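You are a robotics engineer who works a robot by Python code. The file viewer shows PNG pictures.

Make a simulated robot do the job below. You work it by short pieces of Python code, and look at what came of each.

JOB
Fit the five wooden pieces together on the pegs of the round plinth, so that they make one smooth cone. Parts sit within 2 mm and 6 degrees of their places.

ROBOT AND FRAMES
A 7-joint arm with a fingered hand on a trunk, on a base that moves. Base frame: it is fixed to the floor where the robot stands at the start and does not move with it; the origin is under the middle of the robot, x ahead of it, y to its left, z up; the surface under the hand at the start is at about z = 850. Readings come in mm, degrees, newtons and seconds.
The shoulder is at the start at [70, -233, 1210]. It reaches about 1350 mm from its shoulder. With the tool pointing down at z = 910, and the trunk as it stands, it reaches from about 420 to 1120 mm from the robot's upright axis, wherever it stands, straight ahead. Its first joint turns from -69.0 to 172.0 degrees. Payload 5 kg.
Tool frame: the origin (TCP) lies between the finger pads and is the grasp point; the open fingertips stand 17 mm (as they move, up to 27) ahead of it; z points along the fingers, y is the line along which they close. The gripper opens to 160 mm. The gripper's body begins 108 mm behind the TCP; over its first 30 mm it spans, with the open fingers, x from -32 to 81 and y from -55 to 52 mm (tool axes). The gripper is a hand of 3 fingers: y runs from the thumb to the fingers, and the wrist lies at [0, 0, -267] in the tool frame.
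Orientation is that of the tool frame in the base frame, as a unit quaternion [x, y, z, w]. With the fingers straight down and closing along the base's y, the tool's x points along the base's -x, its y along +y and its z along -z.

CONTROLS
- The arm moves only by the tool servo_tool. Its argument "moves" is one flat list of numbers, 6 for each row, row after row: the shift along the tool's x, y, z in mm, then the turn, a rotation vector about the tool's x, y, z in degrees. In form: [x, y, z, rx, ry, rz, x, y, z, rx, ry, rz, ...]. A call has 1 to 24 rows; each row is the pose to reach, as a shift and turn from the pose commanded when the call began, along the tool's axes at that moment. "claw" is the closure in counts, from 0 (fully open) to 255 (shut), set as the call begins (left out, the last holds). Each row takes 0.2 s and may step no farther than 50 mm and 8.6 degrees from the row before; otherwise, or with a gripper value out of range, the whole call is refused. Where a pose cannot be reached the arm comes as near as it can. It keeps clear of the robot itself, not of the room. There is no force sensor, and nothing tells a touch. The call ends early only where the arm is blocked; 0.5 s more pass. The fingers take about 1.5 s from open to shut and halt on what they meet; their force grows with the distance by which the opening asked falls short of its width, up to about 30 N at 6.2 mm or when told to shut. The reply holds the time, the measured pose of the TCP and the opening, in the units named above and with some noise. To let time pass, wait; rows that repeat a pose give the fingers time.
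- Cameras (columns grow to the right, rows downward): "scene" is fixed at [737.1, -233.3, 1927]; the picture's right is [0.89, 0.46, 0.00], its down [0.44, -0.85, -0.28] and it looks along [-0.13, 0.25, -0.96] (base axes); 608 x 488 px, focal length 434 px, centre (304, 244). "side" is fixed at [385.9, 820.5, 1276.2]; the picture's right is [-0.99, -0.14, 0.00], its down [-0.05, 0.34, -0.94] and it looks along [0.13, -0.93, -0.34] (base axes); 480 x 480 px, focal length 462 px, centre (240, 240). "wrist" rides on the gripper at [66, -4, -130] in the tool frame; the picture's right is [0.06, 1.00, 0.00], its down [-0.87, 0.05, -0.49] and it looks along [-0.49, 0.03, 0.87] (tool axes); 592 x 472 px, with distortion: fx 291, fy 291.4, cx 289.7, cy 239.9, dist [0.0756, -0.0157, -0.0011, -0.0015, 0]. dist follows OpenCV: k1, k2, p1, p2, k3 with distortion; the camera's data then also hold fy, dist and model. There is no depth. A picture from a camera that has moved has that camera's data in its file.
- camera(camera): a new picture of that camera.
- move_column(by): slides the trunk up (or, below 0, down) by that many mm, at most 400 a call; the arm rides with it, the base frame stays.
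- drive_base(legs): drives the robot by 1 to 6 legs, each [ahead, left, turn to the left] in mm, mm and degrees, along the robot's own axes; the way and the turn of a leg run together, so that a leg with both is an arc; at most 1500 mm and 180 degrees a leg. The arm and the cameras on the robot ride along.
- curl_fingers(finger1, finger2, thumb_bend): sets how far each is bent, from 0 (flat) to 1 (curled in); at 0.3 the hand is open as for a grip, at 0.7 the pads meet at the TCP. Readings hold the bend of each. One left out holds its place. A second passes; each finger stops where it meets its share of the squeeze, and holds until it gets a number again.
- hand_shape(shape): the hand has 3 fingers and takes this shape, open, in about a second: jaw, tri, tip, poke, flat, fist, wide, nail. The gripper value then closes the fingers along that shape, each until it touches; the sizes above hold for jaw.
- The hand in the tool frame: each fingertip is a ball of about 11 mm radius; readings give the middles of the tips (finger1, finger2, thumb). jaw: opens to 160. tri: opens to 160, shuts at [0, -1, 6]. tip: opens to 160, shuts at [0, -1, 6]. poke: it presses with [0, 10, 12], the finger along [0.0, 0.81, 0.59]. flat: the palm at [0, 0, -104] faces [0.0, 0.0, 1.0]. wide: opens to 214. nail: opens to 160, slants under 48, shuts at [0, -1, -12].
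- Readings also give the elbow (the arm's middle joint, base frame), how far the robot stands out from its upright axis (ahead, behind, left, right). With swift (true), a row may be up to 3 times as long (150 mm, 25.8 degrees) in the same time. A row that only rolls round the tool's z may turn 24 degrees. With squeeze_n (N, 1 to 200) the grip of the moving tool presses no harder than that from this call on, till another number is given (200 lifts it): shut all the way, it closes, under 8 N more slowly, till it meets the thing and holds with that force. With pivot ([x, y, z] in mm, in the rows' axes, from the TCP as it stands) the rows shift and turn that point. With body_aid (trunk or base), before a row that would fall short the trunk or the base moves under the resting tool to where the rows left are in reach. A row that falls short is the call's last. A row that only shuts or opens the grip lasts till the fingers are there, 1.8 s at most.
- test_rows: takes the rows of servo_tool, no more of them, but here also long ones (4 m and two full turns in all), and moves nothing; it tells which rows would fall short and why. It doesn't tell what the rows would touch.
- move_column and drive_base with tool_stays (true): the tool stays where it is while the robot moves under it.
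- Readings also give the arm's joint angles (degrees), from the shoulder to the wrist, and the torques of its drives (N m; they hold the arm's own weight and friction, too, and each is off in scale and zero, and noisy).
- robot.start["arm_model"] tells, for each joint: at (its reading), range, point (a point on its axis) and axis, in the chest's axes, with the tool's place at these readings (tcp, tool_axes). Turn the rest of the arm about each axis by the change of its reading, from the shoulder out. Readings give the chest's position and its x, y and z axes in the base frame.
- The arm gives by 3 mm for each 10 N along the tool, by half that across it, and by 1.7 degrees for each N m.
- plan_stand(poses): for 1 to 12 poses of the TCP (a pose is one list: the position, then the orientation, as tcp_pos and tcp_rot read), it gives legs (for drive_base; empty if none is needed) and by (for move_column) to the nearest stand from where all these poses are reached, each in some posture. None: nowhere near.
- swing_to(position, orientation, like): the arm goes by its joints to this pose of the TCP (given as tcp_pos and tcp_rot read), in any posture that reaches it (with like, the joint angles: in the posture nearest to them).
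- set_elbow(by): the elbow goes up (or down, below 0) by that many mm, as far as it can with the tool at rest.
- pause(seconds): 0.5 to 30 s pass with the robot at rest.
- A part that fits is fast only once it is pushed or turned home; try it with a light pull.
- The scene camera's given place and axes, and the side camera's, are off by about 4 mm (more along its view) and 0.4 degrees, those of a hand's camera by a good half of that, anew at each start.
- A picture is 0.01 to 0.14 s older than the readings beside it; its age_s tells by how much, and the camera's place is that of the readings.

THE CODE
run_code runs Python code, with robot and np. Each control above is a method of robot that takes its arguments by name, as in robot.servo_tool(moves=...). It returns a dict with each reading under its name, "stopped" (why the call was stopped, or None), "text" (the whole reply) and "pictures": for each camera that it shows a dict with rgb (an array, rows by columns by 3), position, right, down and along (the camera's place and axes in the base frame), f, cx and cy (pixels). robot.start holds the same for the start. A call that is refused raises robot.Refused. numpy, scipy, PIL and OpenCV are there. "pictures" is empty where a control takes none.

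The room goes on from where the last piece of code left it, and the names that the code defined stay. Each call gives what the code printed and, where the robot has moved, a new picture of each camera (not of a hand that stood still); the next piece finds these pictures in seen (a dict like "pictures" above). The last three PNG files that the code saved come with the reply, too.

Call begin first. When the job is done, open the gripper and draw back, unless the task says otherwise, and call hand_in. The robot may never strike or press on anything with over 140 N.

Request:
begin()

```text
The code runs in /workdir/runs/start0.
t: 0.0
tcp_pos: [588.7, 309.4, 1141.5]
tcp_rot: [0.001, 1.0, 0.0, 0.0]
grip_width: 159.8
shape: jaw
bend: [0.3, 0.3, 0.3]
fingertips: [[15.4, 89.8, 7.5], [-14.8, 89.9, 7.1], [-0.4, -91.8, 4.9]]
joint angles: [122.9, -7.5, -92.1, 89.0, -83.7, 32.6, 97.7]
joint torques: [41.5, 14.22, 16.77, -8.25, 0.05, 0.01, 0.19]
elbow: [535.3, -122.3, 1507.8]
trunk travel left (down, up): [-600.0, 340.0]
robot x, y, heading: [2.1, 2.6, 0.1]
stands out: [646.0, 280.0, 412.0, 311.0]
chest position: [5.2, -0.3, 1210.1]
chest axes: [[1.0, 0.0, -0.0043], [0.0, 1.0, 0.0003], [0.0043, -0.0003, 1.0]]
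at 0 s; pictures: scene, wrist, side
```

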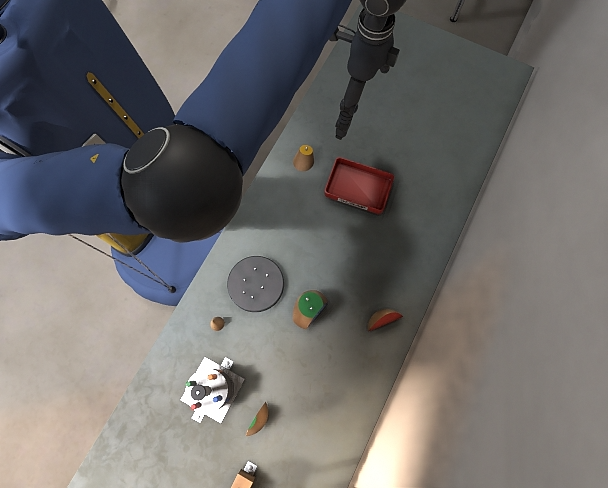

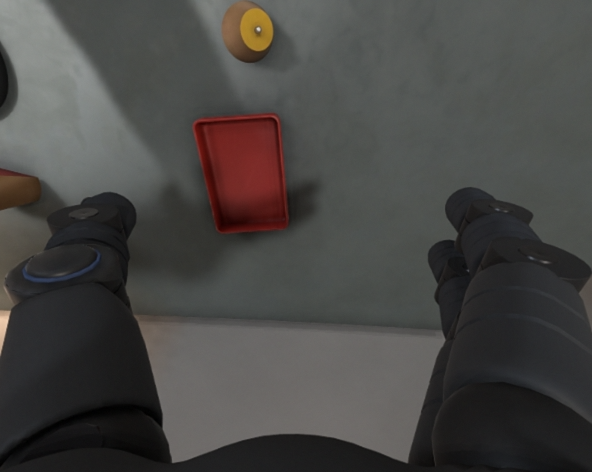

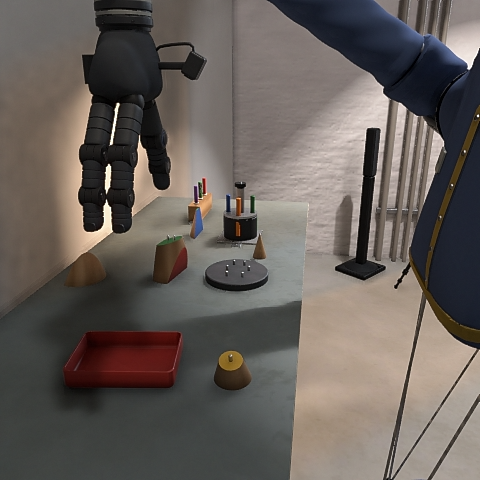

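```python
import cv2, json
from PIL import Image
print(robot.start.keys())
print(robot.start['arm_model'])
for k,p in robot.start['pictures'].items():
    print(k,{a:b for a,b in p.items() if a!='rgb'})
def crop(img,box,s,name):
    im=Image.fromarray(img).crop(box); im=im.resize((im.width*s,im.height*s),Image.BICUBIC); im.save(name)
P=robot.start['pictures']
crop(P['scene']['rgb'],(170,230,420,460),4,'a.png')
crop(P['side']['rgb'],(50,160,310,400),4,'b.png')
```

```text
dict_keys(['stopped', 'text', 't', 'tcp_pos', 'tcp_rot', 'grip_width', 'shape', 'bend', 'fingertips', 'joint angles', 'joint torques', 'elbow', 'trunk travel left (down, up)', 'robot x, y, heading', 'stands out', 'chest position', 'chest axes', 'pictures', 'arm_model'])
{'at': [122.94, -7.55, -92.13, 88.98, -83.69, 32.56, 97.75], 'range': [[-66.0, 170.0], [-23.0, 147.0], [-147.0, 147.0], [2.0, 144.0], [-84.0, 84.0], [-115.0, 115.0], [-172.0, 172.0]], 'point': [[64.8, -144.9, 0.9], [64.8, -232.8, 0.9], [204.6, -210.6, 92.3], [527.4, -121.6, 301.7], [527.0, 303.8, 282.6], [577.8, 310.6, 203.5], [578.2, 310.6, 148.5]], 'axis': [[0.0, -1.0, 0.0003], [0.5474, -0.0003, -0.8369], [0.8296, 0.1315, 0.5426], [-0.5511, 0.0371, 0.8336], [0.8311, 0.1139, 0.5444], [-0.1349, 0.9909, -0.0015], [0.0074, -0.0005, -1.0]], 'slides': [False, False, False, False, False, False, False], 'tcp': [579.8, 310.5, -63.2], 'tool_axes': [[-1.0, -0.0001, -0.0074], [-0.0001, 1.0, -0.0005], [0.0074, -0.0005, -1.0]]}
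scene {'position': array([ 737.1, -233.3, 1927. ]), 'right': array([0.888 , 0.4599, 0.    ]), 'down': array([ 0.4416, -0.8528, -0.2788]), 'along': array([-0.1282,  0.2476, -0.9603]), 'f': 434.3, 'cx': 304.0, 'cy': 244.0, 'age_s': 0.031}
wrist {'position': array([ 524. ,  303.8, 1268.7]), 'right': array([-6.250e-02,  9.981e-01, -1.000e-04]), 'down': array([0.8695, 0.0546, 0.491 ]), 'along': array([ 0.4901,  0.0306, -0.8712]), 'f': 291.0, 'cx': 289.7, 'cy': 239.9, 'fy': 291.4, 'dist': array([ 0.0756, -0.0157, -0.0011, -0.0015,  0.    ]), 'model': 'radial', 'age_s': 0.026}
side {'position': array([ 385.9,  820.5, 1276.2]), 'right': array([-0.9897, -0.1431,  0.    ]), 'down': array([-0.049 ,  0.339 , -0.9395]), 'along': array([ 0.1344, -0.9299, -0.3425]), 'f': 462.1, 'cx': 240.0, 'cy': 240.0, 'age_s': 0.029}
at 0 s; pictures: a.png, b.png
```

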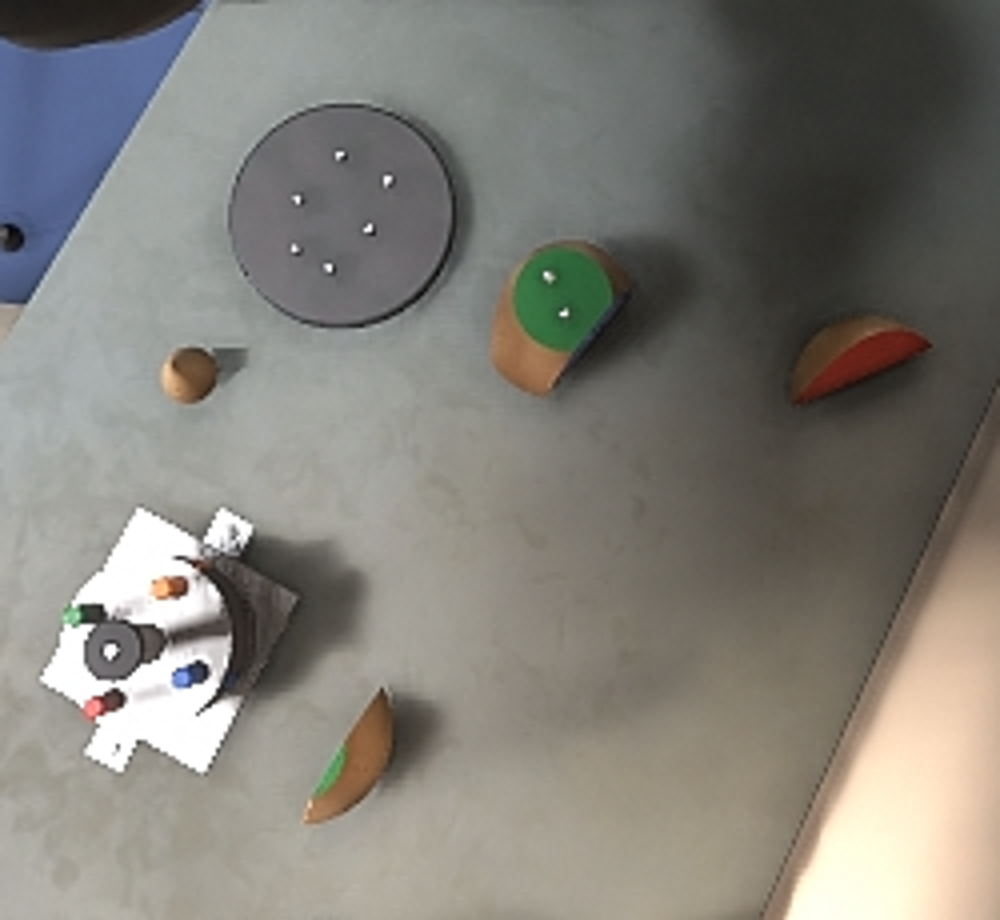

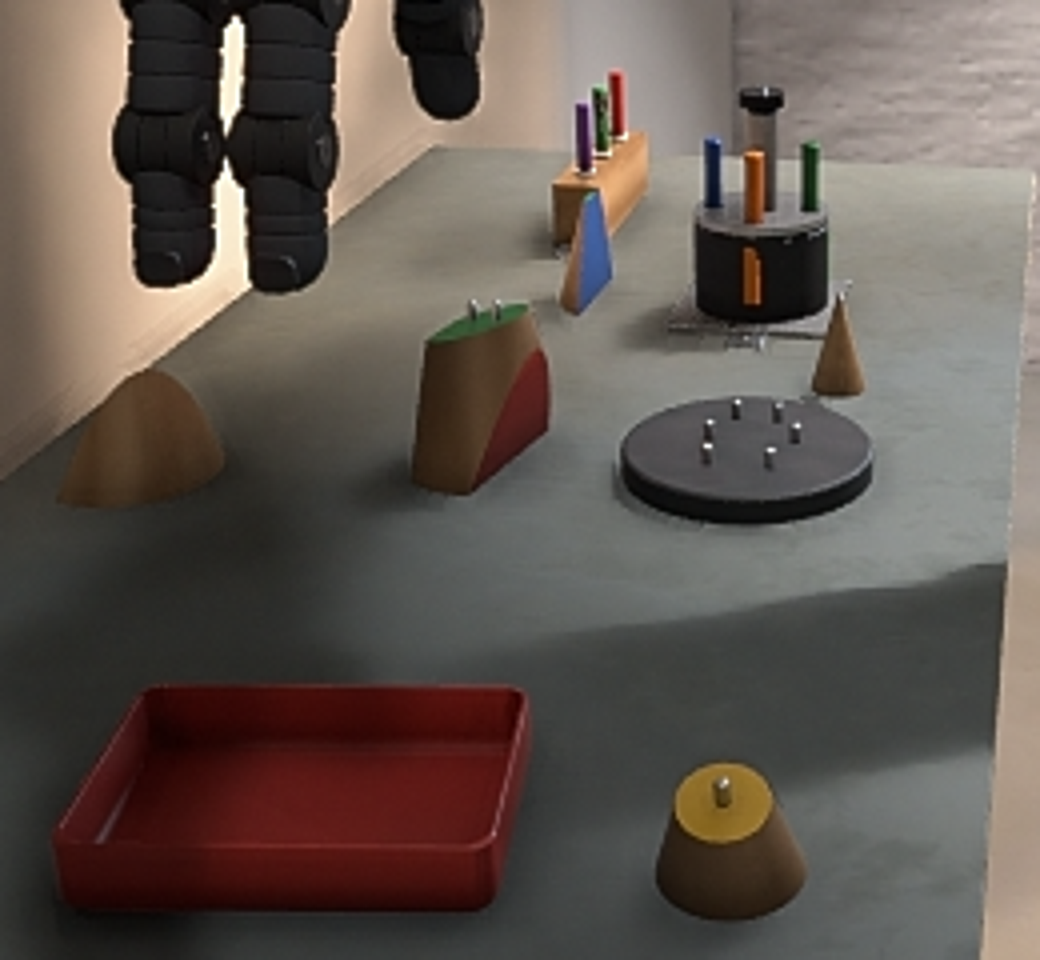

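```python
from scipy.spatial.transform import Rotation as Rot
import pickle, time
def ray(p,uv):
    uv=np.array(uv,float).reshape(-1,2)
    if 'dist' in p:
        K=np.array([[p['f'],0,p['cx']],[0,p['fy'],p['cy']],[0,0,1]])
        n=cv2.undistortPointsIter(uv.reshape(-1,1,2),K,np.array(p['dist']),None,None,(3,50,1e-9)).reshape(-1,2)
    else:
        n=(uv-[p['cx'],p['cy']])/p['f']
    d=n[:,:1]*p['right']+n[:,1:]*p['down']+p['along']
    return d
def onz(p,uv,z):
    d=ray(p,uv); t=(z-p['position'][2])/d[:,2]
    return (p['position']+d*t[:,None]).squeeze()
def proj(p,X):
    X=np.array(X,float).reshape(-1,3)-p['position']
    x=X@p['right'];y=X@p['down'];z=X@p['along']
    x=x/z;y=y/z
    if 'dist' in p:
        k1,k2,p1,p2,k3=p['dist']; r2=x*x+y*y
        f=1+k1*r2+k2*r2*r2+k3*r2**3
        xd=x*f+2*p1*x*y+p2*(r2+2*x*x); yd=y*f+p1*(r2+2*y*y)+2*p2*x*y
        return np.c_[p['f']*xd+p['cx'],p['fy']*yd+p['cy']]
    return np.c_[p['f']*x+p['cx'],p['f']*y+p['cy']]
def tri(obs):
    A=np.zeros((3,3));b=np.zeros(3)
    for p,uv in obs:
        d=ray(p,uv)[0];d/=np.linalg.norm(d);M=np.eye(3)-np.outer(d,d);A+=M;b+=M@p['position']
    X=np.linalg.solve(A,b)
    return X,[np.round(proj(p,X)[0]-uv,1) for p,uv in obs]
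np.set_printoptions(precision=2,suppress=True,linewidth=160)
S=P['scene'];D=P['side']
for n,uv,z in [('plinth',(255.5,283.5),865),('tip',(217,323.5),850),('core',(310,308),880),('red',(385,320),850),('blue',(258,419),860),('mid',(304,160),860),('carousel',(212,388),860),('tray',(358,186),860)]:
    print(n,onz(S,uv,z))
print(tri([(S,(306,149.5)),(D,(230.5,356))]))
print(tri([(S,(213.5,321)),(D,(260.3,233))]))
print(onz(S,[(227,283),(284,283)],865))
print(onz(S,[(530,70),(350,486),(70,486),(300,100)],850))
```

```text
plinth [ 535.4  -105.43  865.  ]
tip [ 497.22 -233.98  850.  ]
core [683.93 -99.17 880.  ]
red [859.51 -36.77 850.  ]
blue [ 693.02 -377.28  860.  ]
mid [485.63 252.35 860.  ]
carousel [ 564.91 -367.68  860.  ]
tray [648.37 250.66 860.  ]
(array([482.08, 265.83, 894.49]), [array([-0.8, -0.3]), array([-1.6,  0.2])])
(array([ 494.06, -233.69,  906.98]), [array([-2.3, -0.8]), array([-2.2,  0.5])])
[[ 471.98 -136.86  865.  ]
 [ 597.59  -71.8   865.  ]]
[[ 936.32  818.31  850.  ]
 [ 941.68 -405.99  850.  ]
 [ 389.01 -692.22  850.  ]
 [ 386.15  419.61  850.  ]]
at 0 s; pictures: none, as the robot has not moved
```

```python
last=dict(robot.start)
def upd(r):
    global last
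    if 'tcp_pos' in r: last=r
    if r.get('stopped'): print('STOPPED',r['stopped'])
    return r
def pose(r=None):
    r=r or last
    return np.array(r['tcp_pos'],float),Rot.from_quat(r['tcp_rot'])
R0=Rot.from_quat([0,1,0,0])
def Rd(yaw=0,tilt=0,roll=0):
    # yaw about base z; tilt about tool y (positive: camera looks more straight down), roll about tool x
    return Rot.from_euler('z',yaw,degrees=True)*R0*Rot.from_euler('y',tilt,degrees=True)*Rot.from_euler('x',roll,degrees=True)
def rows_to(p0,Q0,p1,Q1,step=40,astep=7,n=None):
    dp=Q0.inv().apply(np.array(p1,float)-p0); rv=(Q0.inv()*Q1).as_rotvec(degrees=True)
    if n is None: n=int(max(1,np.ceil(np.linalg.norm(dp)/step),np.ceil(np.linalg.norm(rv)/astep)))
    return [list(dp*k/n)+list(rv*k/n) for k in range(1,n+1)]
def flat(rows): return [float(v) for r in rows for v in r]
def test(p1,Q1):
    p0,Q0=pose()
    rows=rows_to(p0,Q0,p1,Q1,step=100,astep=15)
    r=robot.test_rows(moves=flat(rows)); return r['text']
def goto(p1,Q1=None,step=40,astep=7,verbose=True,**kw):
    p0,Q0=pose()
    if Q1 is None: Q1=Q0
    rows=rows_to(p0,Q0,p1,Q1,step,astep)
    while len(rows)>24:
        r=upd(robot.servo_tool(moves=flat(rows[:24]),**kw))
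        if r.get('stopped'): return r
        p0,Q0=pose(); rows=rows_to(p0,Q0,p1,Q1,step,astep)
    r=upd(robot.servo_tool(moves=flat(rows),**kw))
    p,Q=pose()
    if verbose: print('at',p,'err',p-np.array(p1),'rot err',(Q*Q1.inv()).as_rotvec(degrees=True),'j',r['joint angles'],'w',r['grip_width'])
    return r
print(test([520,-105,1100],Rd(0,0)))
r=goto([520,-105,1141],Rd(0,0))
print(r['text'])
print(r['pictures'].keys())
```

```text
every row is in reach
fingertips at the last pose, as now bent (base frame): [[505.0, -14.0, 1093.0], [535.0, -14.0, 1093.0], [521.0, -196.0, 1096.0]]
at [ 519.9 -105.7 1142.9] err [-0.1 -0.7  1.9] rot err [ 0.11  0.   -0.11] j [141.1, 33.9, -109.8, 131.3, -69.4, 37.9, 96.9] w 159.9
t: 3.5
tcp_pos: [519.9, -105.7, 1142.9]
tcp_rot: [0.001, 1.0, 0.001, 0.0]
grip_width: 159.9
shape: jaw
bend: [0.3, 0.3, 0.3]
fingertips: [[14.8, 90.3, 6.2], [-15.5, 88.8, 6.1], [-0.4, -91.8, 4.9]]
joint angles: [141.1, 33.9, -109.8, 131.3, -69.4, 37.9, 96.9]
joint torques: [31.22, -6.59, 13.39, -9.84, -0.16, 0.12, 0.25]
elbow: [384.2, -514.4, 1581.3]
joints allow a turn about the tool's z of: [70.0, -270.0]
trunk travel left (down, up): [-600.0, 340.0]
robot x, y, heading: [2.1, 2.6, 0.1]
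stands out: [577.0, 280.0, 280.0, 612.0]
chest position: [4.6, -4.0, 1209.5]
chest axes: [[1.0, 0.0, -0.0032], [0.0001, 1.0, 0.0032], [0.0032, -0.0032, 1.0]]
dict_keys([])
at 3 s; pictures: scene, wrist, side
```

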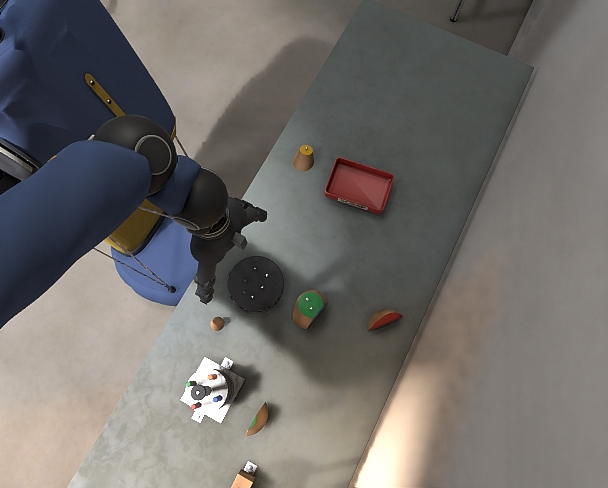

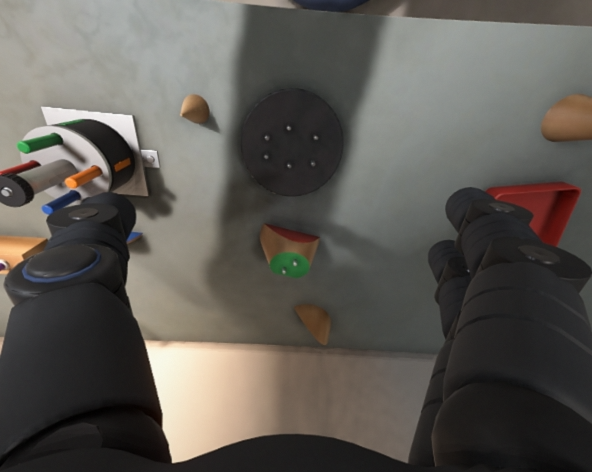

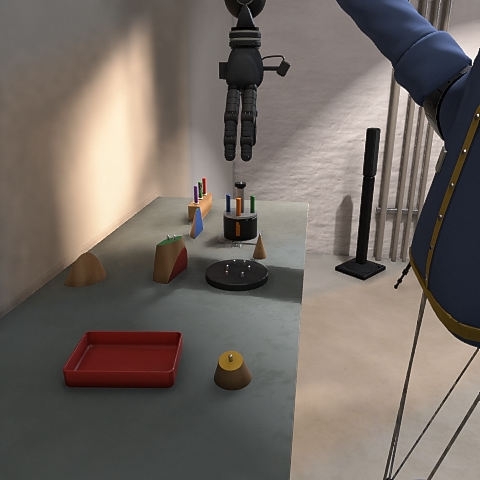

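```python
shots={}
def snap(name,n=3,cam='wrist',save=False):
    ps=[];T=[];Qs=[]
    for i in range(n):
        r=robot.camera(camera=cam); ps.append(r['pictures'][cam])
        if 'tcp_pos' in r: T.append(r['tcp_pos']);Qs.append(r['tcp_rot']); upd(r)
    p=dict(ps[-1]); p['rgb']=np.mean([q['rgb'].astype(float) for q in ps],0).round().astype(np.uint8)
    p['position']=np.mean([q['position'] for q in ps],0)
    Ms=[np.c_[q['right'],q['down'],q['along']] for q in ps]
    M=Rot.from_matrix(np.array(Ms)).mean().as_matrix()
    p['right'],p['down'],p['along']=M[:,0],M[:,1],M[:,2]
    p['allpos']=np.array([q['position'] for q in ps])
    if T: p['tcp']=np.mean(T,0);p['Q']=Rot.from_quat(Qs).mean();p['allT']=np.array(T);p['allQ']=np.array(Qs)
    shots[name]=p
    if save: Image.fromarray(p['rgb']).resize((p['rgb'].shape[1]*2,p['rgb'].shape[0]*2),Image.BICUBIC).save(name+'.png')
    return p
p=snap('h0',6)
print(p['allpos'],p.get('allT'),p.get('allQ'))
goto([560,-105,980],Rd(0,0))
p=snap('p0',6,save=True)
print(p['allpos'],p.get('allT'),p.get('allQ'))
print(last['t'])
```

```text
[[ 453.5 -109.9 1271.4]
 [ 453.5 -109.9 1271.4]
 [ 453.5 -109.9 1271.4]
 [ 453.5 -109.9 1271.4]
 [ 453.5 -109.9 1271.4]
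 [ 453.5 -109.9 1271.4]] None None
at [ 562.4 -103.6  980.3] err [2.4 1.4 0.3] rot err [ 0.11  0.   -0.11] j [127.1, 31.3, -117.1, 131.3, -64.8, 19.3, 96.8] w 159.9
[[ 496.1 -108.6 1110.2]
 [ 496.1 -108.6 1110.2]
 [ 496.1 -108.6 1110.2]
 [ 496.1 -108.6 1110.2]
 [ 496.1 -108.6 1110.2]
 [ 496.1 -108.6 1110.2]] None None
5.6
at 6 s; pictures: scene, wrist, side, p0.png
```

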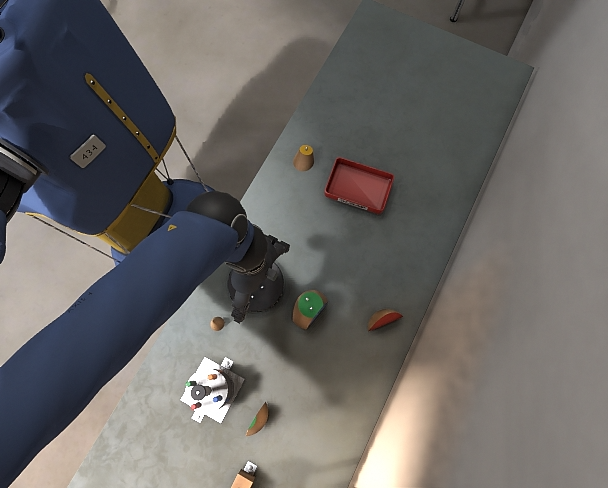

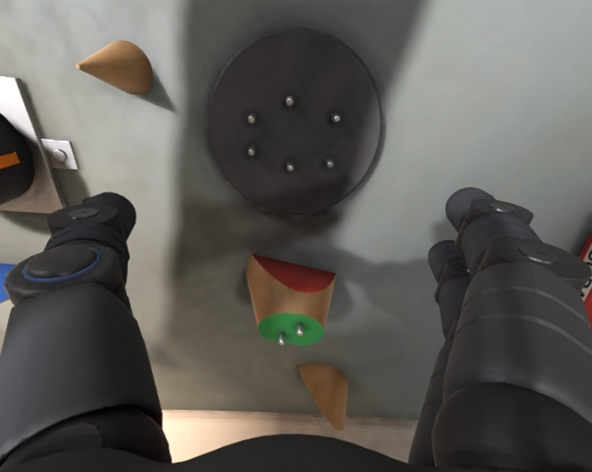

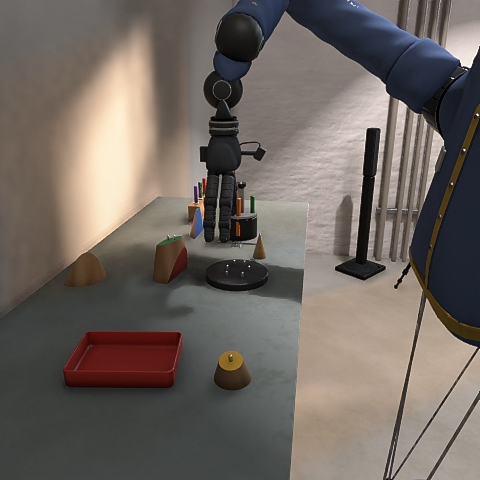

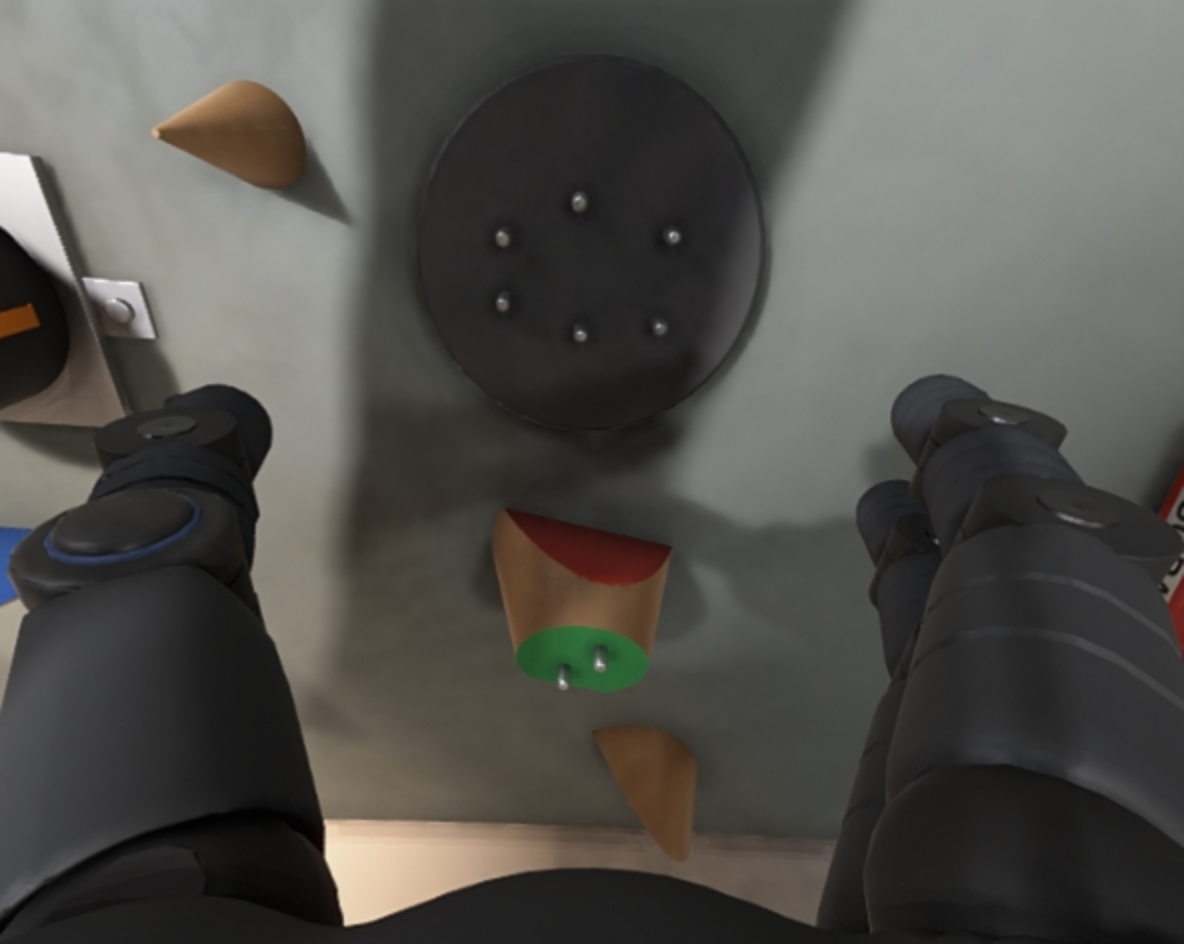

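```python
r=robot.camera(camera='wrist'); print(r.keys(), r['text'])
r2=robot.camera(camera='wrist'); print(np.abs(r['pictures']['wrist']['rgb'].astype(int)-r2['pictures']['wrist']['rgb']).mean())
for i in range(8):
    a=upd(robot.pause(seconds=0.5)); c=robot.camera(camera='wrist')['pictures']['wrist']
    p,Q=pose()
    print(a['t'],a['tcp_pos'],a['tcp_rot'],c['position'],c['along'],Q.inv().apply(c['position']-p),a['joint torques'])
```

```text
dict_keys(['stopped', 'text', 'taken', 'pictures']) taken
6.722763017254542
6.1 [562.6, -103.3, 980.2] [0.001, 1.0, 0.001, 0.0] [ 496.3 -108.4 1110. ] [ 0.49  0.03 -0.87] [  66.29   -4.97 -129.81] [37.91, -4.89, 14.41, -4.9, 0.0, 0.07, 0.31]
6.6 [562.6, -103.3, 980.2] [0.001, 1.0, 0.001, 0.0] [ 496.3 -108.3 1110.1] [ 0.49  0.03 -0.87] [  66.29   -4.87 -129.91] [37.65, -4.65, 15.03, -5.29, 0.06, 0.08, 0.24]
7.1 [562.6, -103.3, 980.2] [0.001, 1.0, 0.001, 0.0] [ 496.3 -108.3 1110.1] [ 0.49  0.03 -0.87] [  66.29   -4.87 -129.91] [38.01, -4.65, 14.94, -5.64, -0.07, 0.09, 0.18]
7.7 [562.6, -103.3, 980.2] [0.001, 1.0, 0.001, 0.0] [ 496.3 -108.3 1110. ] [ 0.49  0.03 -0.87] [  66.29   -4.87 -129.81] [37.13, -5.22, 14.42, -5.42, -0.03, 0.07, 0.29]
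8.2 [562.6, -103.3, 980.2] [0.001, 1.0, 0.001, 0.0] [ 496.3 -108.3 1110. ] [ 0.49  0.03 -0.87] [  66.29   -4.87 -129.81] [37.81, -5.36, 14.57, -5.39, 0.1, 0.14, 0.27]
8.7 [562.6, -103.3, 980.2] [0.001, 1.0, 0.001, 0.0] [ 496.3 -108.3 1110. ] [ 0.49  0.03 -0.87] [  66.29   -4.87 -129.81] [37.43, -5.14, 14.41, -5.09, 0.07, 0.02, 0.19]
9.2 [562.6, -103.3, 980.2] [0.001, 1.0, 0.001, 0.0] [ 496.3 -108.3 1110.1] [ 0.49  0.03 -0.87] [  66.29   -4.87 -129.91] [38.0, -5.64, 14.95, -5.44, -0.11, 0.01, 0.23]
9.7 [562.6, -103.3, 980.2] [0.001, 1.0, 0.001, 0.0] [ 496.3 -108.3 1110.1] [ 0.49  0.03 -0.87] [  66.29   -4.87 -129.91] [37.28, -5.39, 14.66, -5.21, 0.05, 0.13, 0.24]
at 10 s; pictures: scene, wrist, side
```

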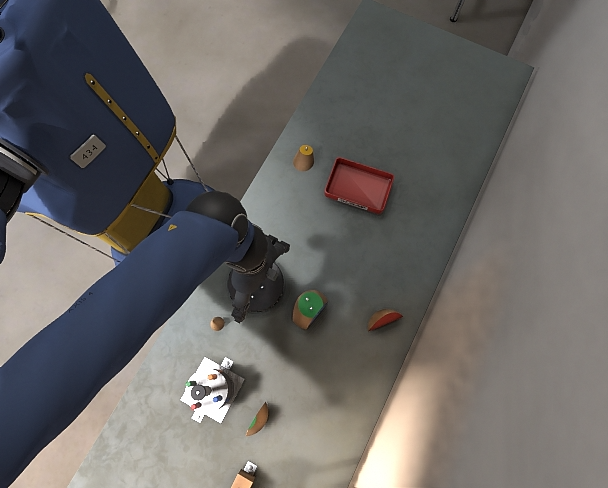

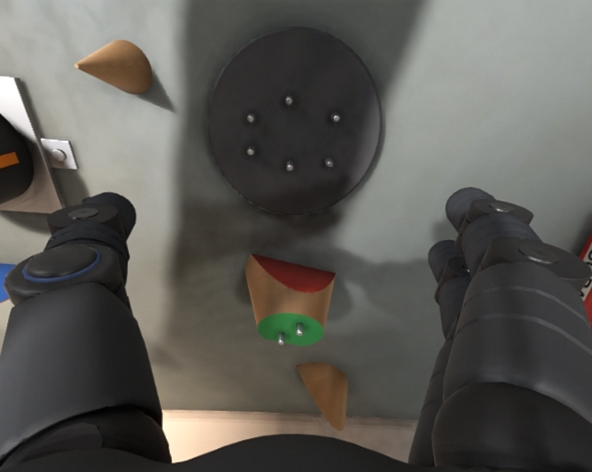

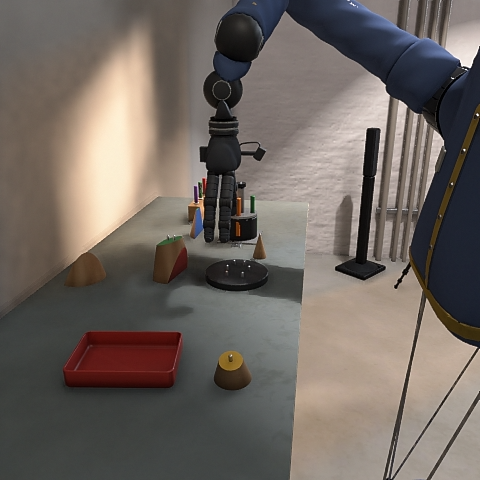

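```python
print(tri([(S,(198,392)),(D,(240,183))]))
print(tri([(S,(311,308.3)),(D,(174.3,235.5))]))
def snap(name,n=4,cam='wrist',save=False):
    if cam=='wrist': upd(robot.pause(seconds=0.5))
    ps=[robot.camera(camera=cam)['pictures'][cam] for i in range(n)]
    p=dict(ps[-1]); p['rgb']=np.mean([q['rgb'].astype(float) for q in ps],0).round().astype(np.uint8)
    p['tcp'],p['Q']=pose(); p['j']=last['joint angles']; p['tips']=last['fingertips']
    shots[name]=p
    if save: Image.fromarray(p['rgb']).resize((p['rgb'].shape[1]*2,p['rgb'].shape[0]*2),Image.BICUBIC).save(name+'.png')
    return p
def viewpos(target,yaw,z,off):
    a=np.radians(yaw); return np.array([target[0]-off*np.cos(a),target[1]-off*np.sin(a),z])
def sheet(names,fn,cols=3,box=None,s=1):
    ims=[]
    for n in names:
        im=shots[n]['rgb']
        if box: im=im[box[1]:box[3],box[0]:box[2]]
        im=cv2.resize(im,None,fx=s,fy=s,interpolation=cv2.INTER_CUBIC).copy()
        cv2.putText(im,n,(5,20),0,0.6,(255,255,0),2); ims.append(im)
    while len(ims)%cols: ims.append(np.zeros_like(ims[0]))
    Image.fromarray(np.vstack([np.hstack(ims[i:i+cols]) for i in range(0,len(ims),cols)])).save(fn)
snap('p0')
PL=[535,-105]
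for yaw in [-60,0,60,120,180,240]:
    print(yaw,viewpos(PL,yaw,985,50),test(viewpos(PL,yaw,985,50),Rd(yaw))[:200])
```

```text
(array([ 561.93, -370.91,  997.39]), [array([-1.9, -0.5]), array([-1.4,  0.3])])
(array([ 678.31, -109.11,  935.43]), [array([-4.8, -0.9]), array([-5.1,  0.3])])
-60 [510.  -61.7 985. ] every row is in reach
fingertips at the last pose, as now bent (base frame): [[578.0, -4.0, 977.0], [593.0, -30.0, 977.0], [428.0, -109.0, 978.0]]
0 [ 485. -105.  985.] every row is in reach
fingertips at the last pose, as now bent (base frame): [[467.0, -16.0, 977.0], [497.0, -16.0, 977.0], [483.0, -198.0, 979.0]]
60 [ 510.  -148.3  985. ] every row is in reach
fingertips at the last pose, as now bent (base frame): [[423.0, -118.0, 977.0], [437.0, -92.0, 977.0], [588.0, -195.0, 979.0]]
120 [ 560.  -148.3  985. ] every row is in reach
fingertips at the last pose, as now bent (base frame): [[488.0, -207.0, 978.0], [473.0, -181.0, 978.0], [638.0, -102.0, 978.0]]
180 [ 585. -105.  985.] would fall short: row 6, 7, 8, 9, 10, 11, 12 (row 6: joint 5, 7 at its end (1 is at the shoulder); short by 1.0 mm and 10.0 degrees; another posture of the arm reaches the last pose; with body_aid the
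240 [560.  -61.7 985. ] would fall short: row 6, 7, 8 (row 6: joint 5, 7 at its end (1 is at the shoulder); short by 5.0 mm and 14.0 degrees; another posture of the arm reaches the last pose; with body_aid the robot looks fo
at 10 s; pictures: scene, wrist, side
```

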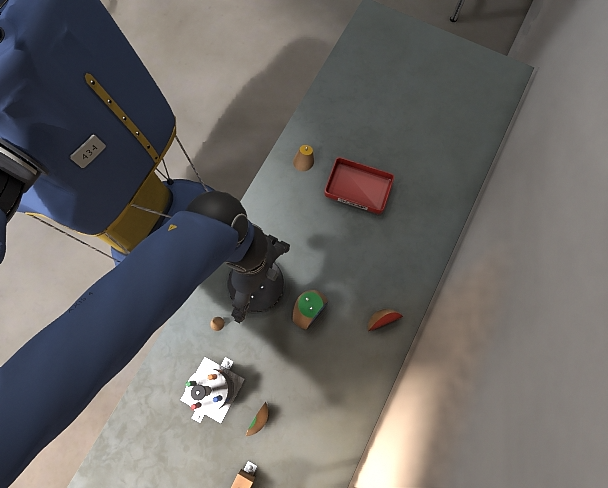

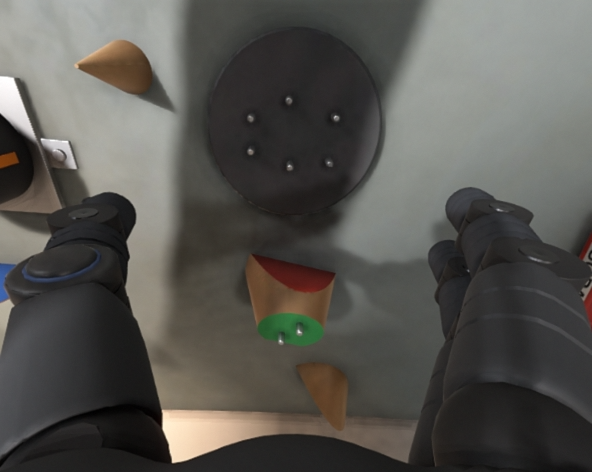

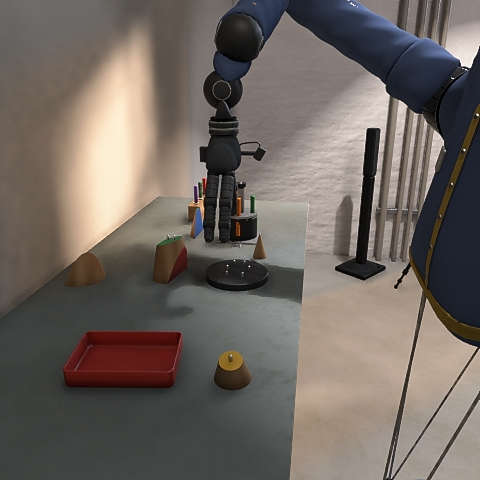

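```python
names=[]
for yaw in [-55,0,60,120,180,240]:
    r=goto(viewpos([545,-105],yaw,975,30),Rd(yaw))
    if r.get('stopped'): break
    snap(f'pl{yaw}'); names.append(f'pl{yaw}')
sheet(names,'s.png',cols=3)
```

```text
at [526.2 -79.7 973.4] err [-1.59  0.73 -1.6 ] rot err [-0.1   0.05  0.23] j [125.4, 29.3, -113.5, 134.9, -65.2, 18.2, 157.8] w 159.9
at [ 514.  -106.1  975.2] err [-1.  -1.1  0.2] rot err [-0.11 -0.11  0.11] j [127.4, 31.7, -115.4, 137.5, -64.5, 17.9, 102.6] w 159.9
at [ 530.3 -130.6  973.9] err [ 0.3   0.38 -1.1 ] rot err [-0.27  0.24  0.1 ] j [128.7, 34.0, -118.5, 136.1, -64.3, 18.4, 38.1] w 159.9
at [ 560.1 -129.7  975.6] err [0.1  1.28 0.6 ] rot err [ 0.45 -0.13 -0.  ] j [129.3, 33.5, -120.5, 132.6, -63.1, 18.6, -25.1] w 159.9
at [ 576.3 -106.   975.5] err [ 1.3 -1.   0.5] rot err [-0.23  0.    0.34] j [130.1, 29.2, -122.4, 129.8, -60.4, 19.6, -84.6] w 159.9
at [557.8 -77.5 975.6] err [-2.2   1.52  0.6 ] rot err [-0.16  0.04  0.1 ] j [131.1, 25.9, -122.3, 130.9, -57.6, 19.9, -139.9] w 159.9
at 27 s; pictures: scene, wrist, side, s.png
```

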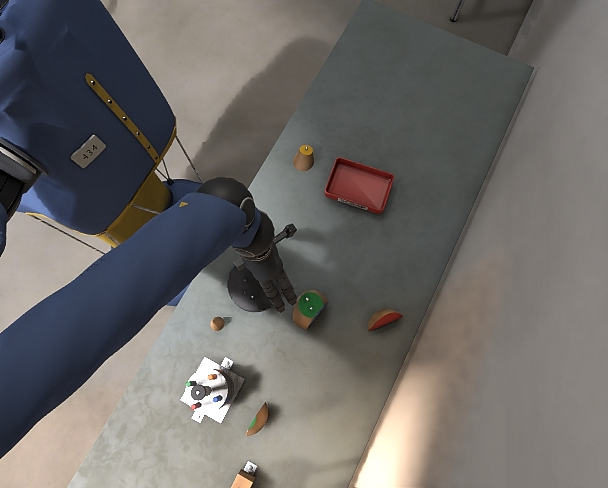

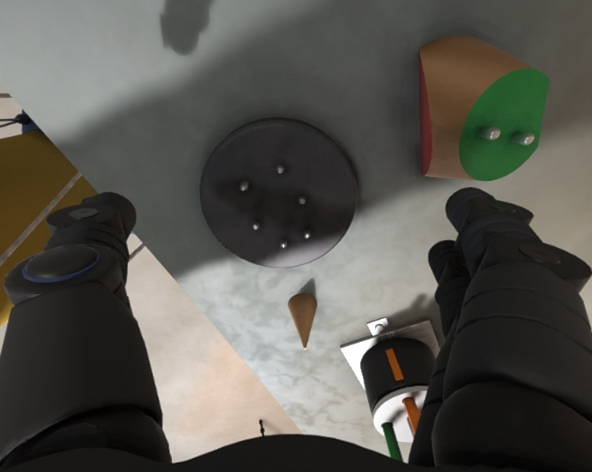

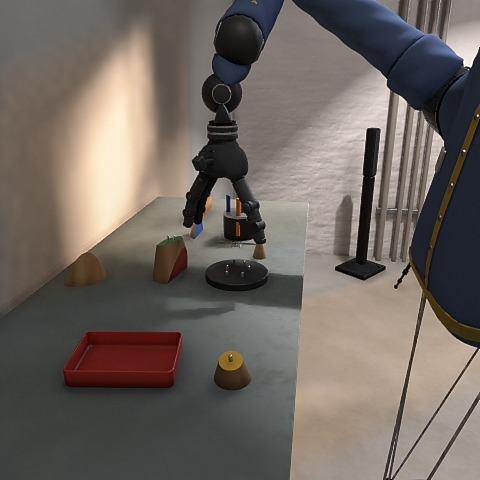

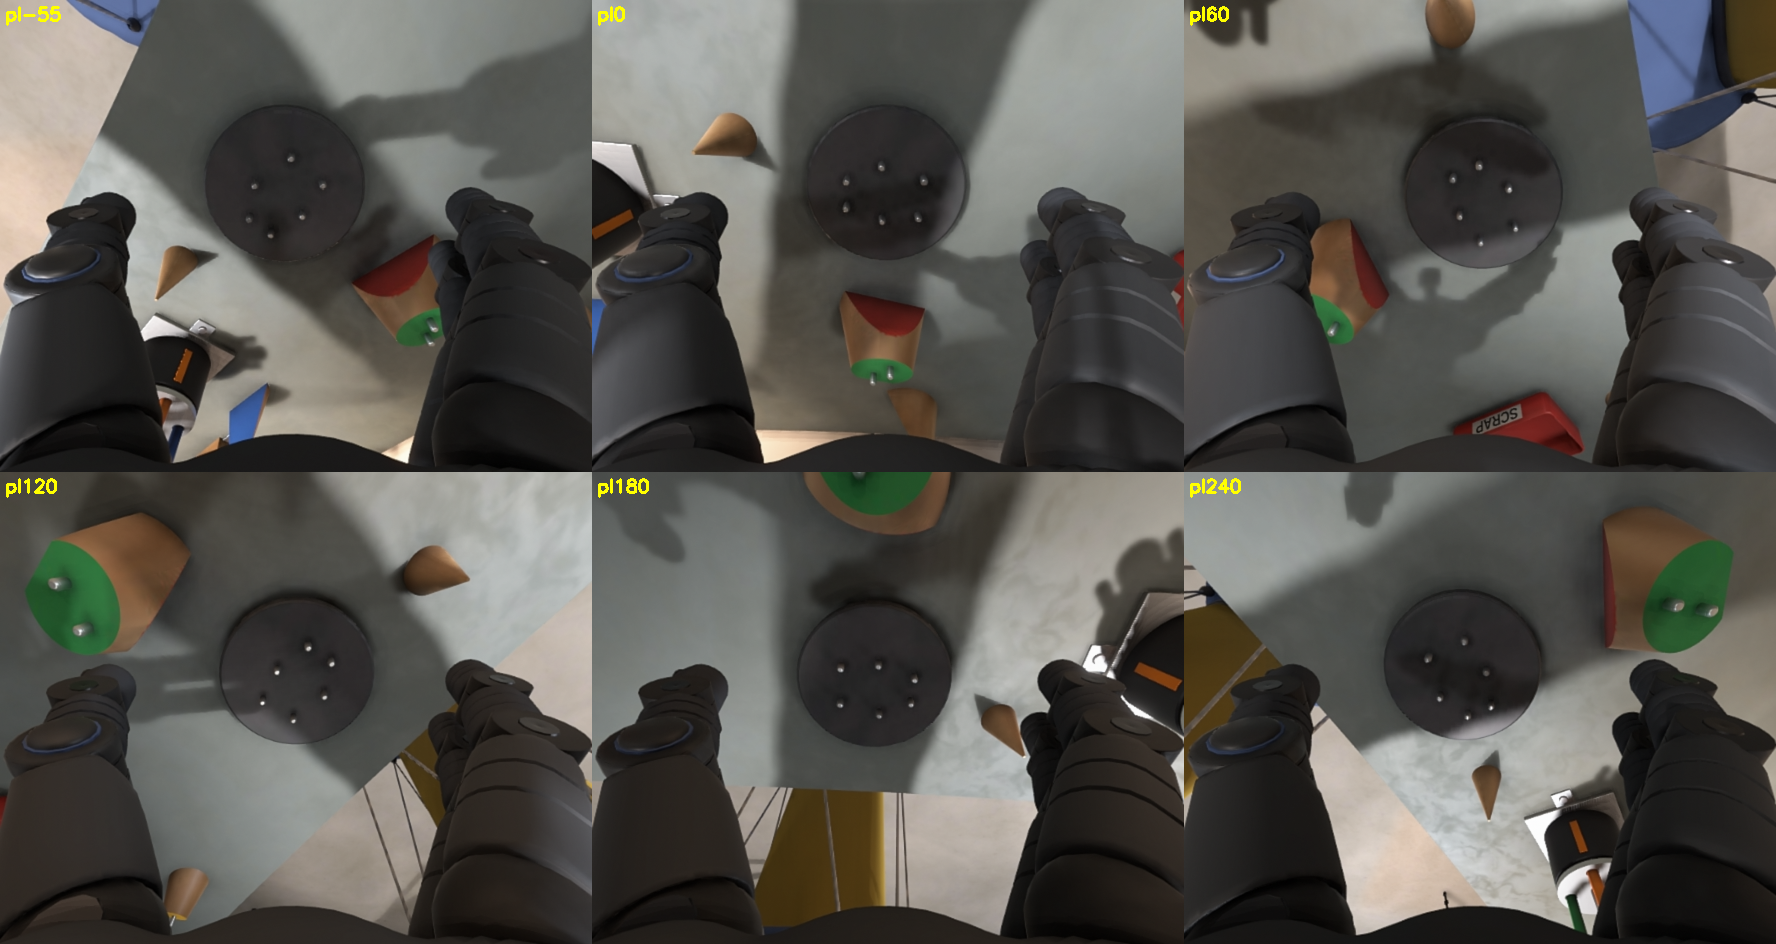

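```python
names=[]
for yaw in [240,190,140,90,45,-5,-55]:
    r=goto(viewpos([684,-99],yaw,975,25),Rd(yaw))
    if r.get('stopped'): break
    snap(f'co{yaw}'); names.append(f'co{yaw}')
sheet(names,'s.png',cols=4,box=(170,100,430,360),s=2)
```

```text
at [696.4 -79.3 974.8] err [-0.1  -1.95 -0.2 ] rot err [ 0.26  0.02 -0.16] j [128.0, 23.0, -126.6, 113.2, -58.3, 24.0, -154.2] w 159.9
at [710.1 -92.8 976. ] err [1.48 1.86 1.  ] rot err [ 0.12 -0.1  -0.13] j [125.2, 25.3, -123.2, 111.5, -63.2, 23.1, -107.6] w 159.9
at [ 702.2 -115.7  975. ] err [-0.95 -0.63  0.  ] rot err [ 0.07 -0.15  0.38] j [123.0, 29.0, -119.7, 112.9, -67.5, 21.1, -59.6] w 159.9
at [ 684.3 -124.1  975.3] err [ 0.3 -0.1  0.3] rot err [-0.24  0.08  0.  ] j [120.8, 31.4, -115.7, 115.2, -71.5, 19.6, -8.9] w 159.9
at [ 666.  -115.6  973.7] err [-0.32  1.08 -1.3 ] rot err [-0.06 -0.15 -0.23] j [121.2, 31.5, -115.2, 117.8, -70.9, 19.1, 39.0] w 159.9
at [659.  -98.8 975.9] err [-0.1  -1.98  0.9 ] rot err [-0.22  0.12  0.07] j [121.3, 29.7, -114.8, 118.1, -70.4, 19.6, 90.9] w 159.9
at [668.8 -77.4 975.6] err [-0.86  1.12  0.6 ] rot err [ 0.25 -0.26 -0.18] j [121.0, 27.6, -114.8, 116.3, -69.3, 19.6, 141.5] w 159.9
at 44 s; pictures: scene, wrist, side
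```

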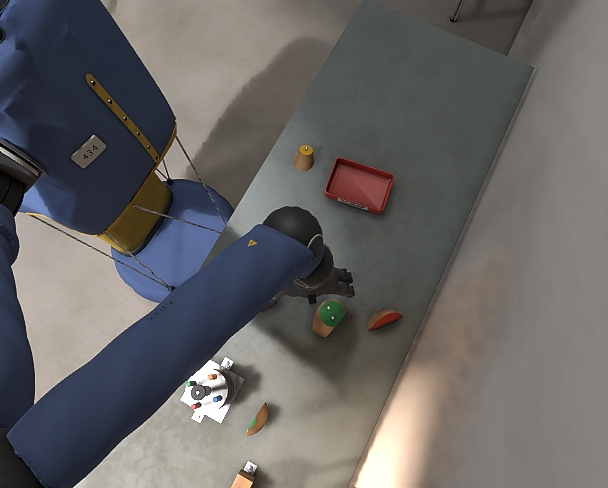

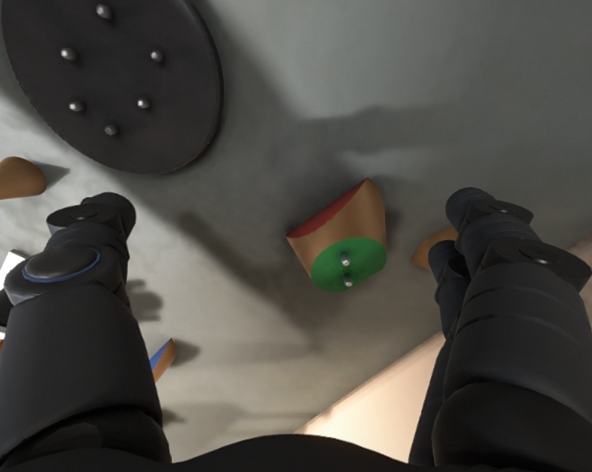

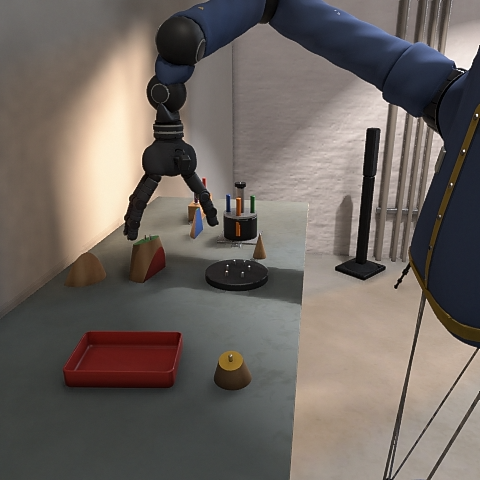

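```python
p,Q=pose()
goto(p+[0,0,60],Q)
sheet(names,'s2.png',cols=4,s=0.8)
print(tri([(shots['pl240'],(490,133)),(shots['pl120'],(80,158)),(shots['pl0'],(298,373))]))
print(tri([(shots['pl240'],(527,139)),(shots['pl120'],(55,111)),(shots['pl0'],(280,380))]))
```

```text
at [ 670.   -79.4 1035.2] err [ 1.3 -1.8  0. ] rot err [ 0.05 -0.15 -0.  ] j [125.0, 28.1, -112.8, 115.2, -71.9, 24.8, 139.9] w 159.9
(array([667.74, -89.74, 943.7 ]), [array([ 1.3, -0.3]), array([ 1.6, -0. ]), array([0.4, 0.2])])
(array([ 686.15, -104.02,  938.08]), [array([ 0.2, -0.1]), array([ 1.3, -0.5]), array([0.4, 0.5])])
at 45 s; pictures: scene, wrist, side, s2.png
```

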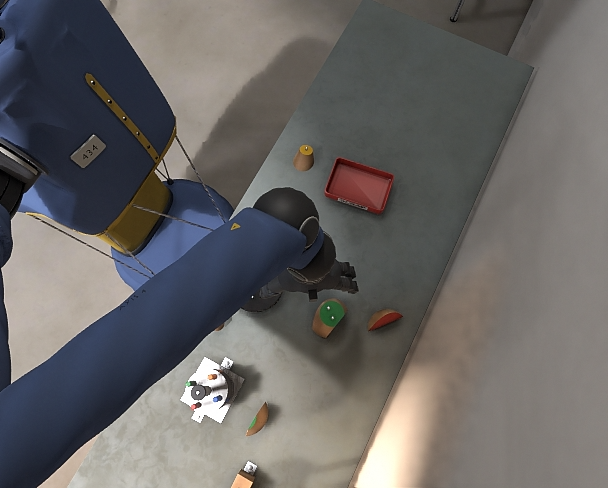

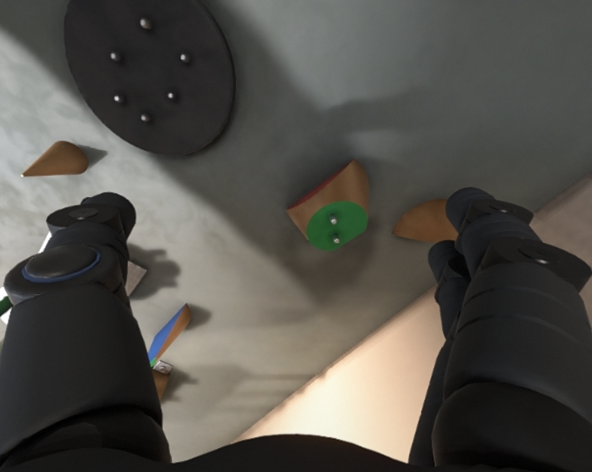

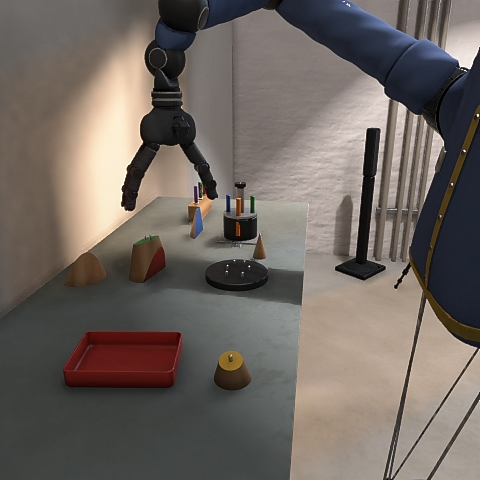

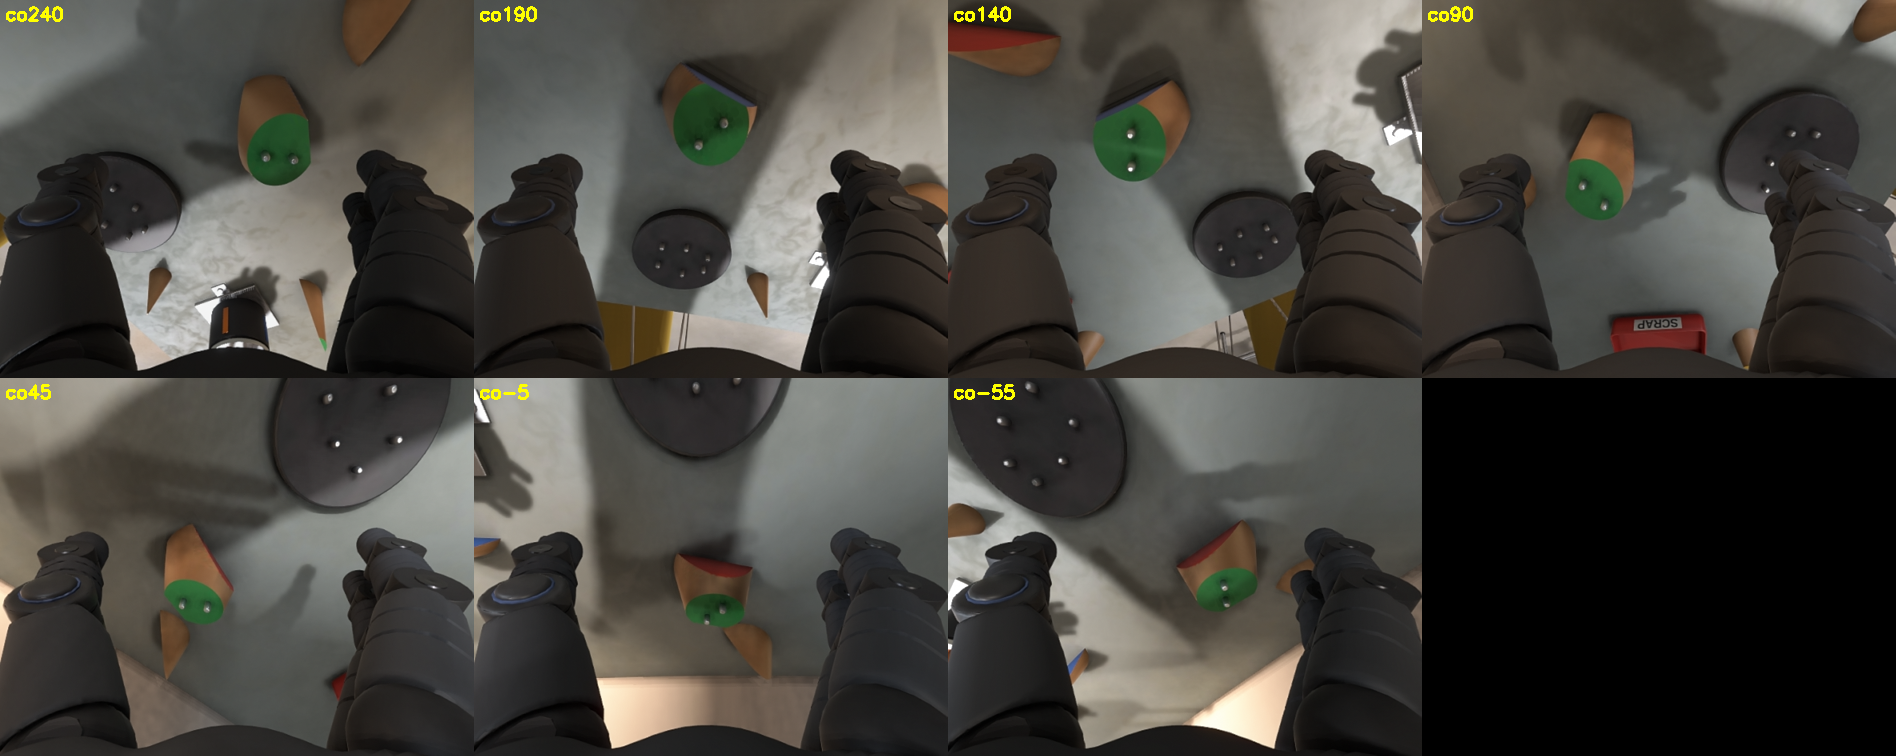

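```python
sc=1/0.8
def u(n,x,y):
    i=names.index(n); return (shots[n],((x-474*(i%4))*sc,(y-378*(i//4))*sc))
print(tri([u('co240',265,157),u('co190',698,145),u('co140',1131,167),u('co90',1604,206),u('co45',207,607)]))
print(tri([u('co240',293,159),u('co190',723,123),u('co140',1130,133),u('co90',1583,186),u('co45',181,604)]))
p,Q=pose()
tips=p+Q.apply(np.array(last['fingertips']))
print(tips, proj(D,tips), proj(D,tips-[0,0,11]))
im=seen['side']['rgb'].copy()
im=cv2.resize(im,None,fx=4,fy=4,interpolation=cv2.INTER_CUBIC)
for q in proj(D,tips): cv2.circle(im,tuple(((q+0.5)*4-0.5).round().astype(int)),int(11*462/1000*4),(0,255,0),1)
Image.fromarray(im[500:1250,200:1200]).save('t1.png')
```

```text
(array([722.5 , -85.18, 944.76]), [array([ 1.3, -1.7]), array([0.9, 0.4]), array([0.7, 1.5]), array([ 1. , -1.7]), array([0.2, 1.5])])
(array([740.29, -99.11, 938.41]), [array([ 1.6, -1. ]), array([ 1.4, -0.4]), array([1.1, 2.2]), array([-0.1, -1.9]), array([1.6, 1.2])])
[[ 735.45  -15.37 1029.87]
 [ 751.63  -41.03 1030.  ]
 [ 595.15 -132.46 1029.39]] [[124.89 204.88]
 [121.99 201.1 ]
 [207.28 193.07]] [[125.37 210.26]
 [122.46 206.35]
 [207.4  198.01]]
at 45 s; pictures: t1.png
```

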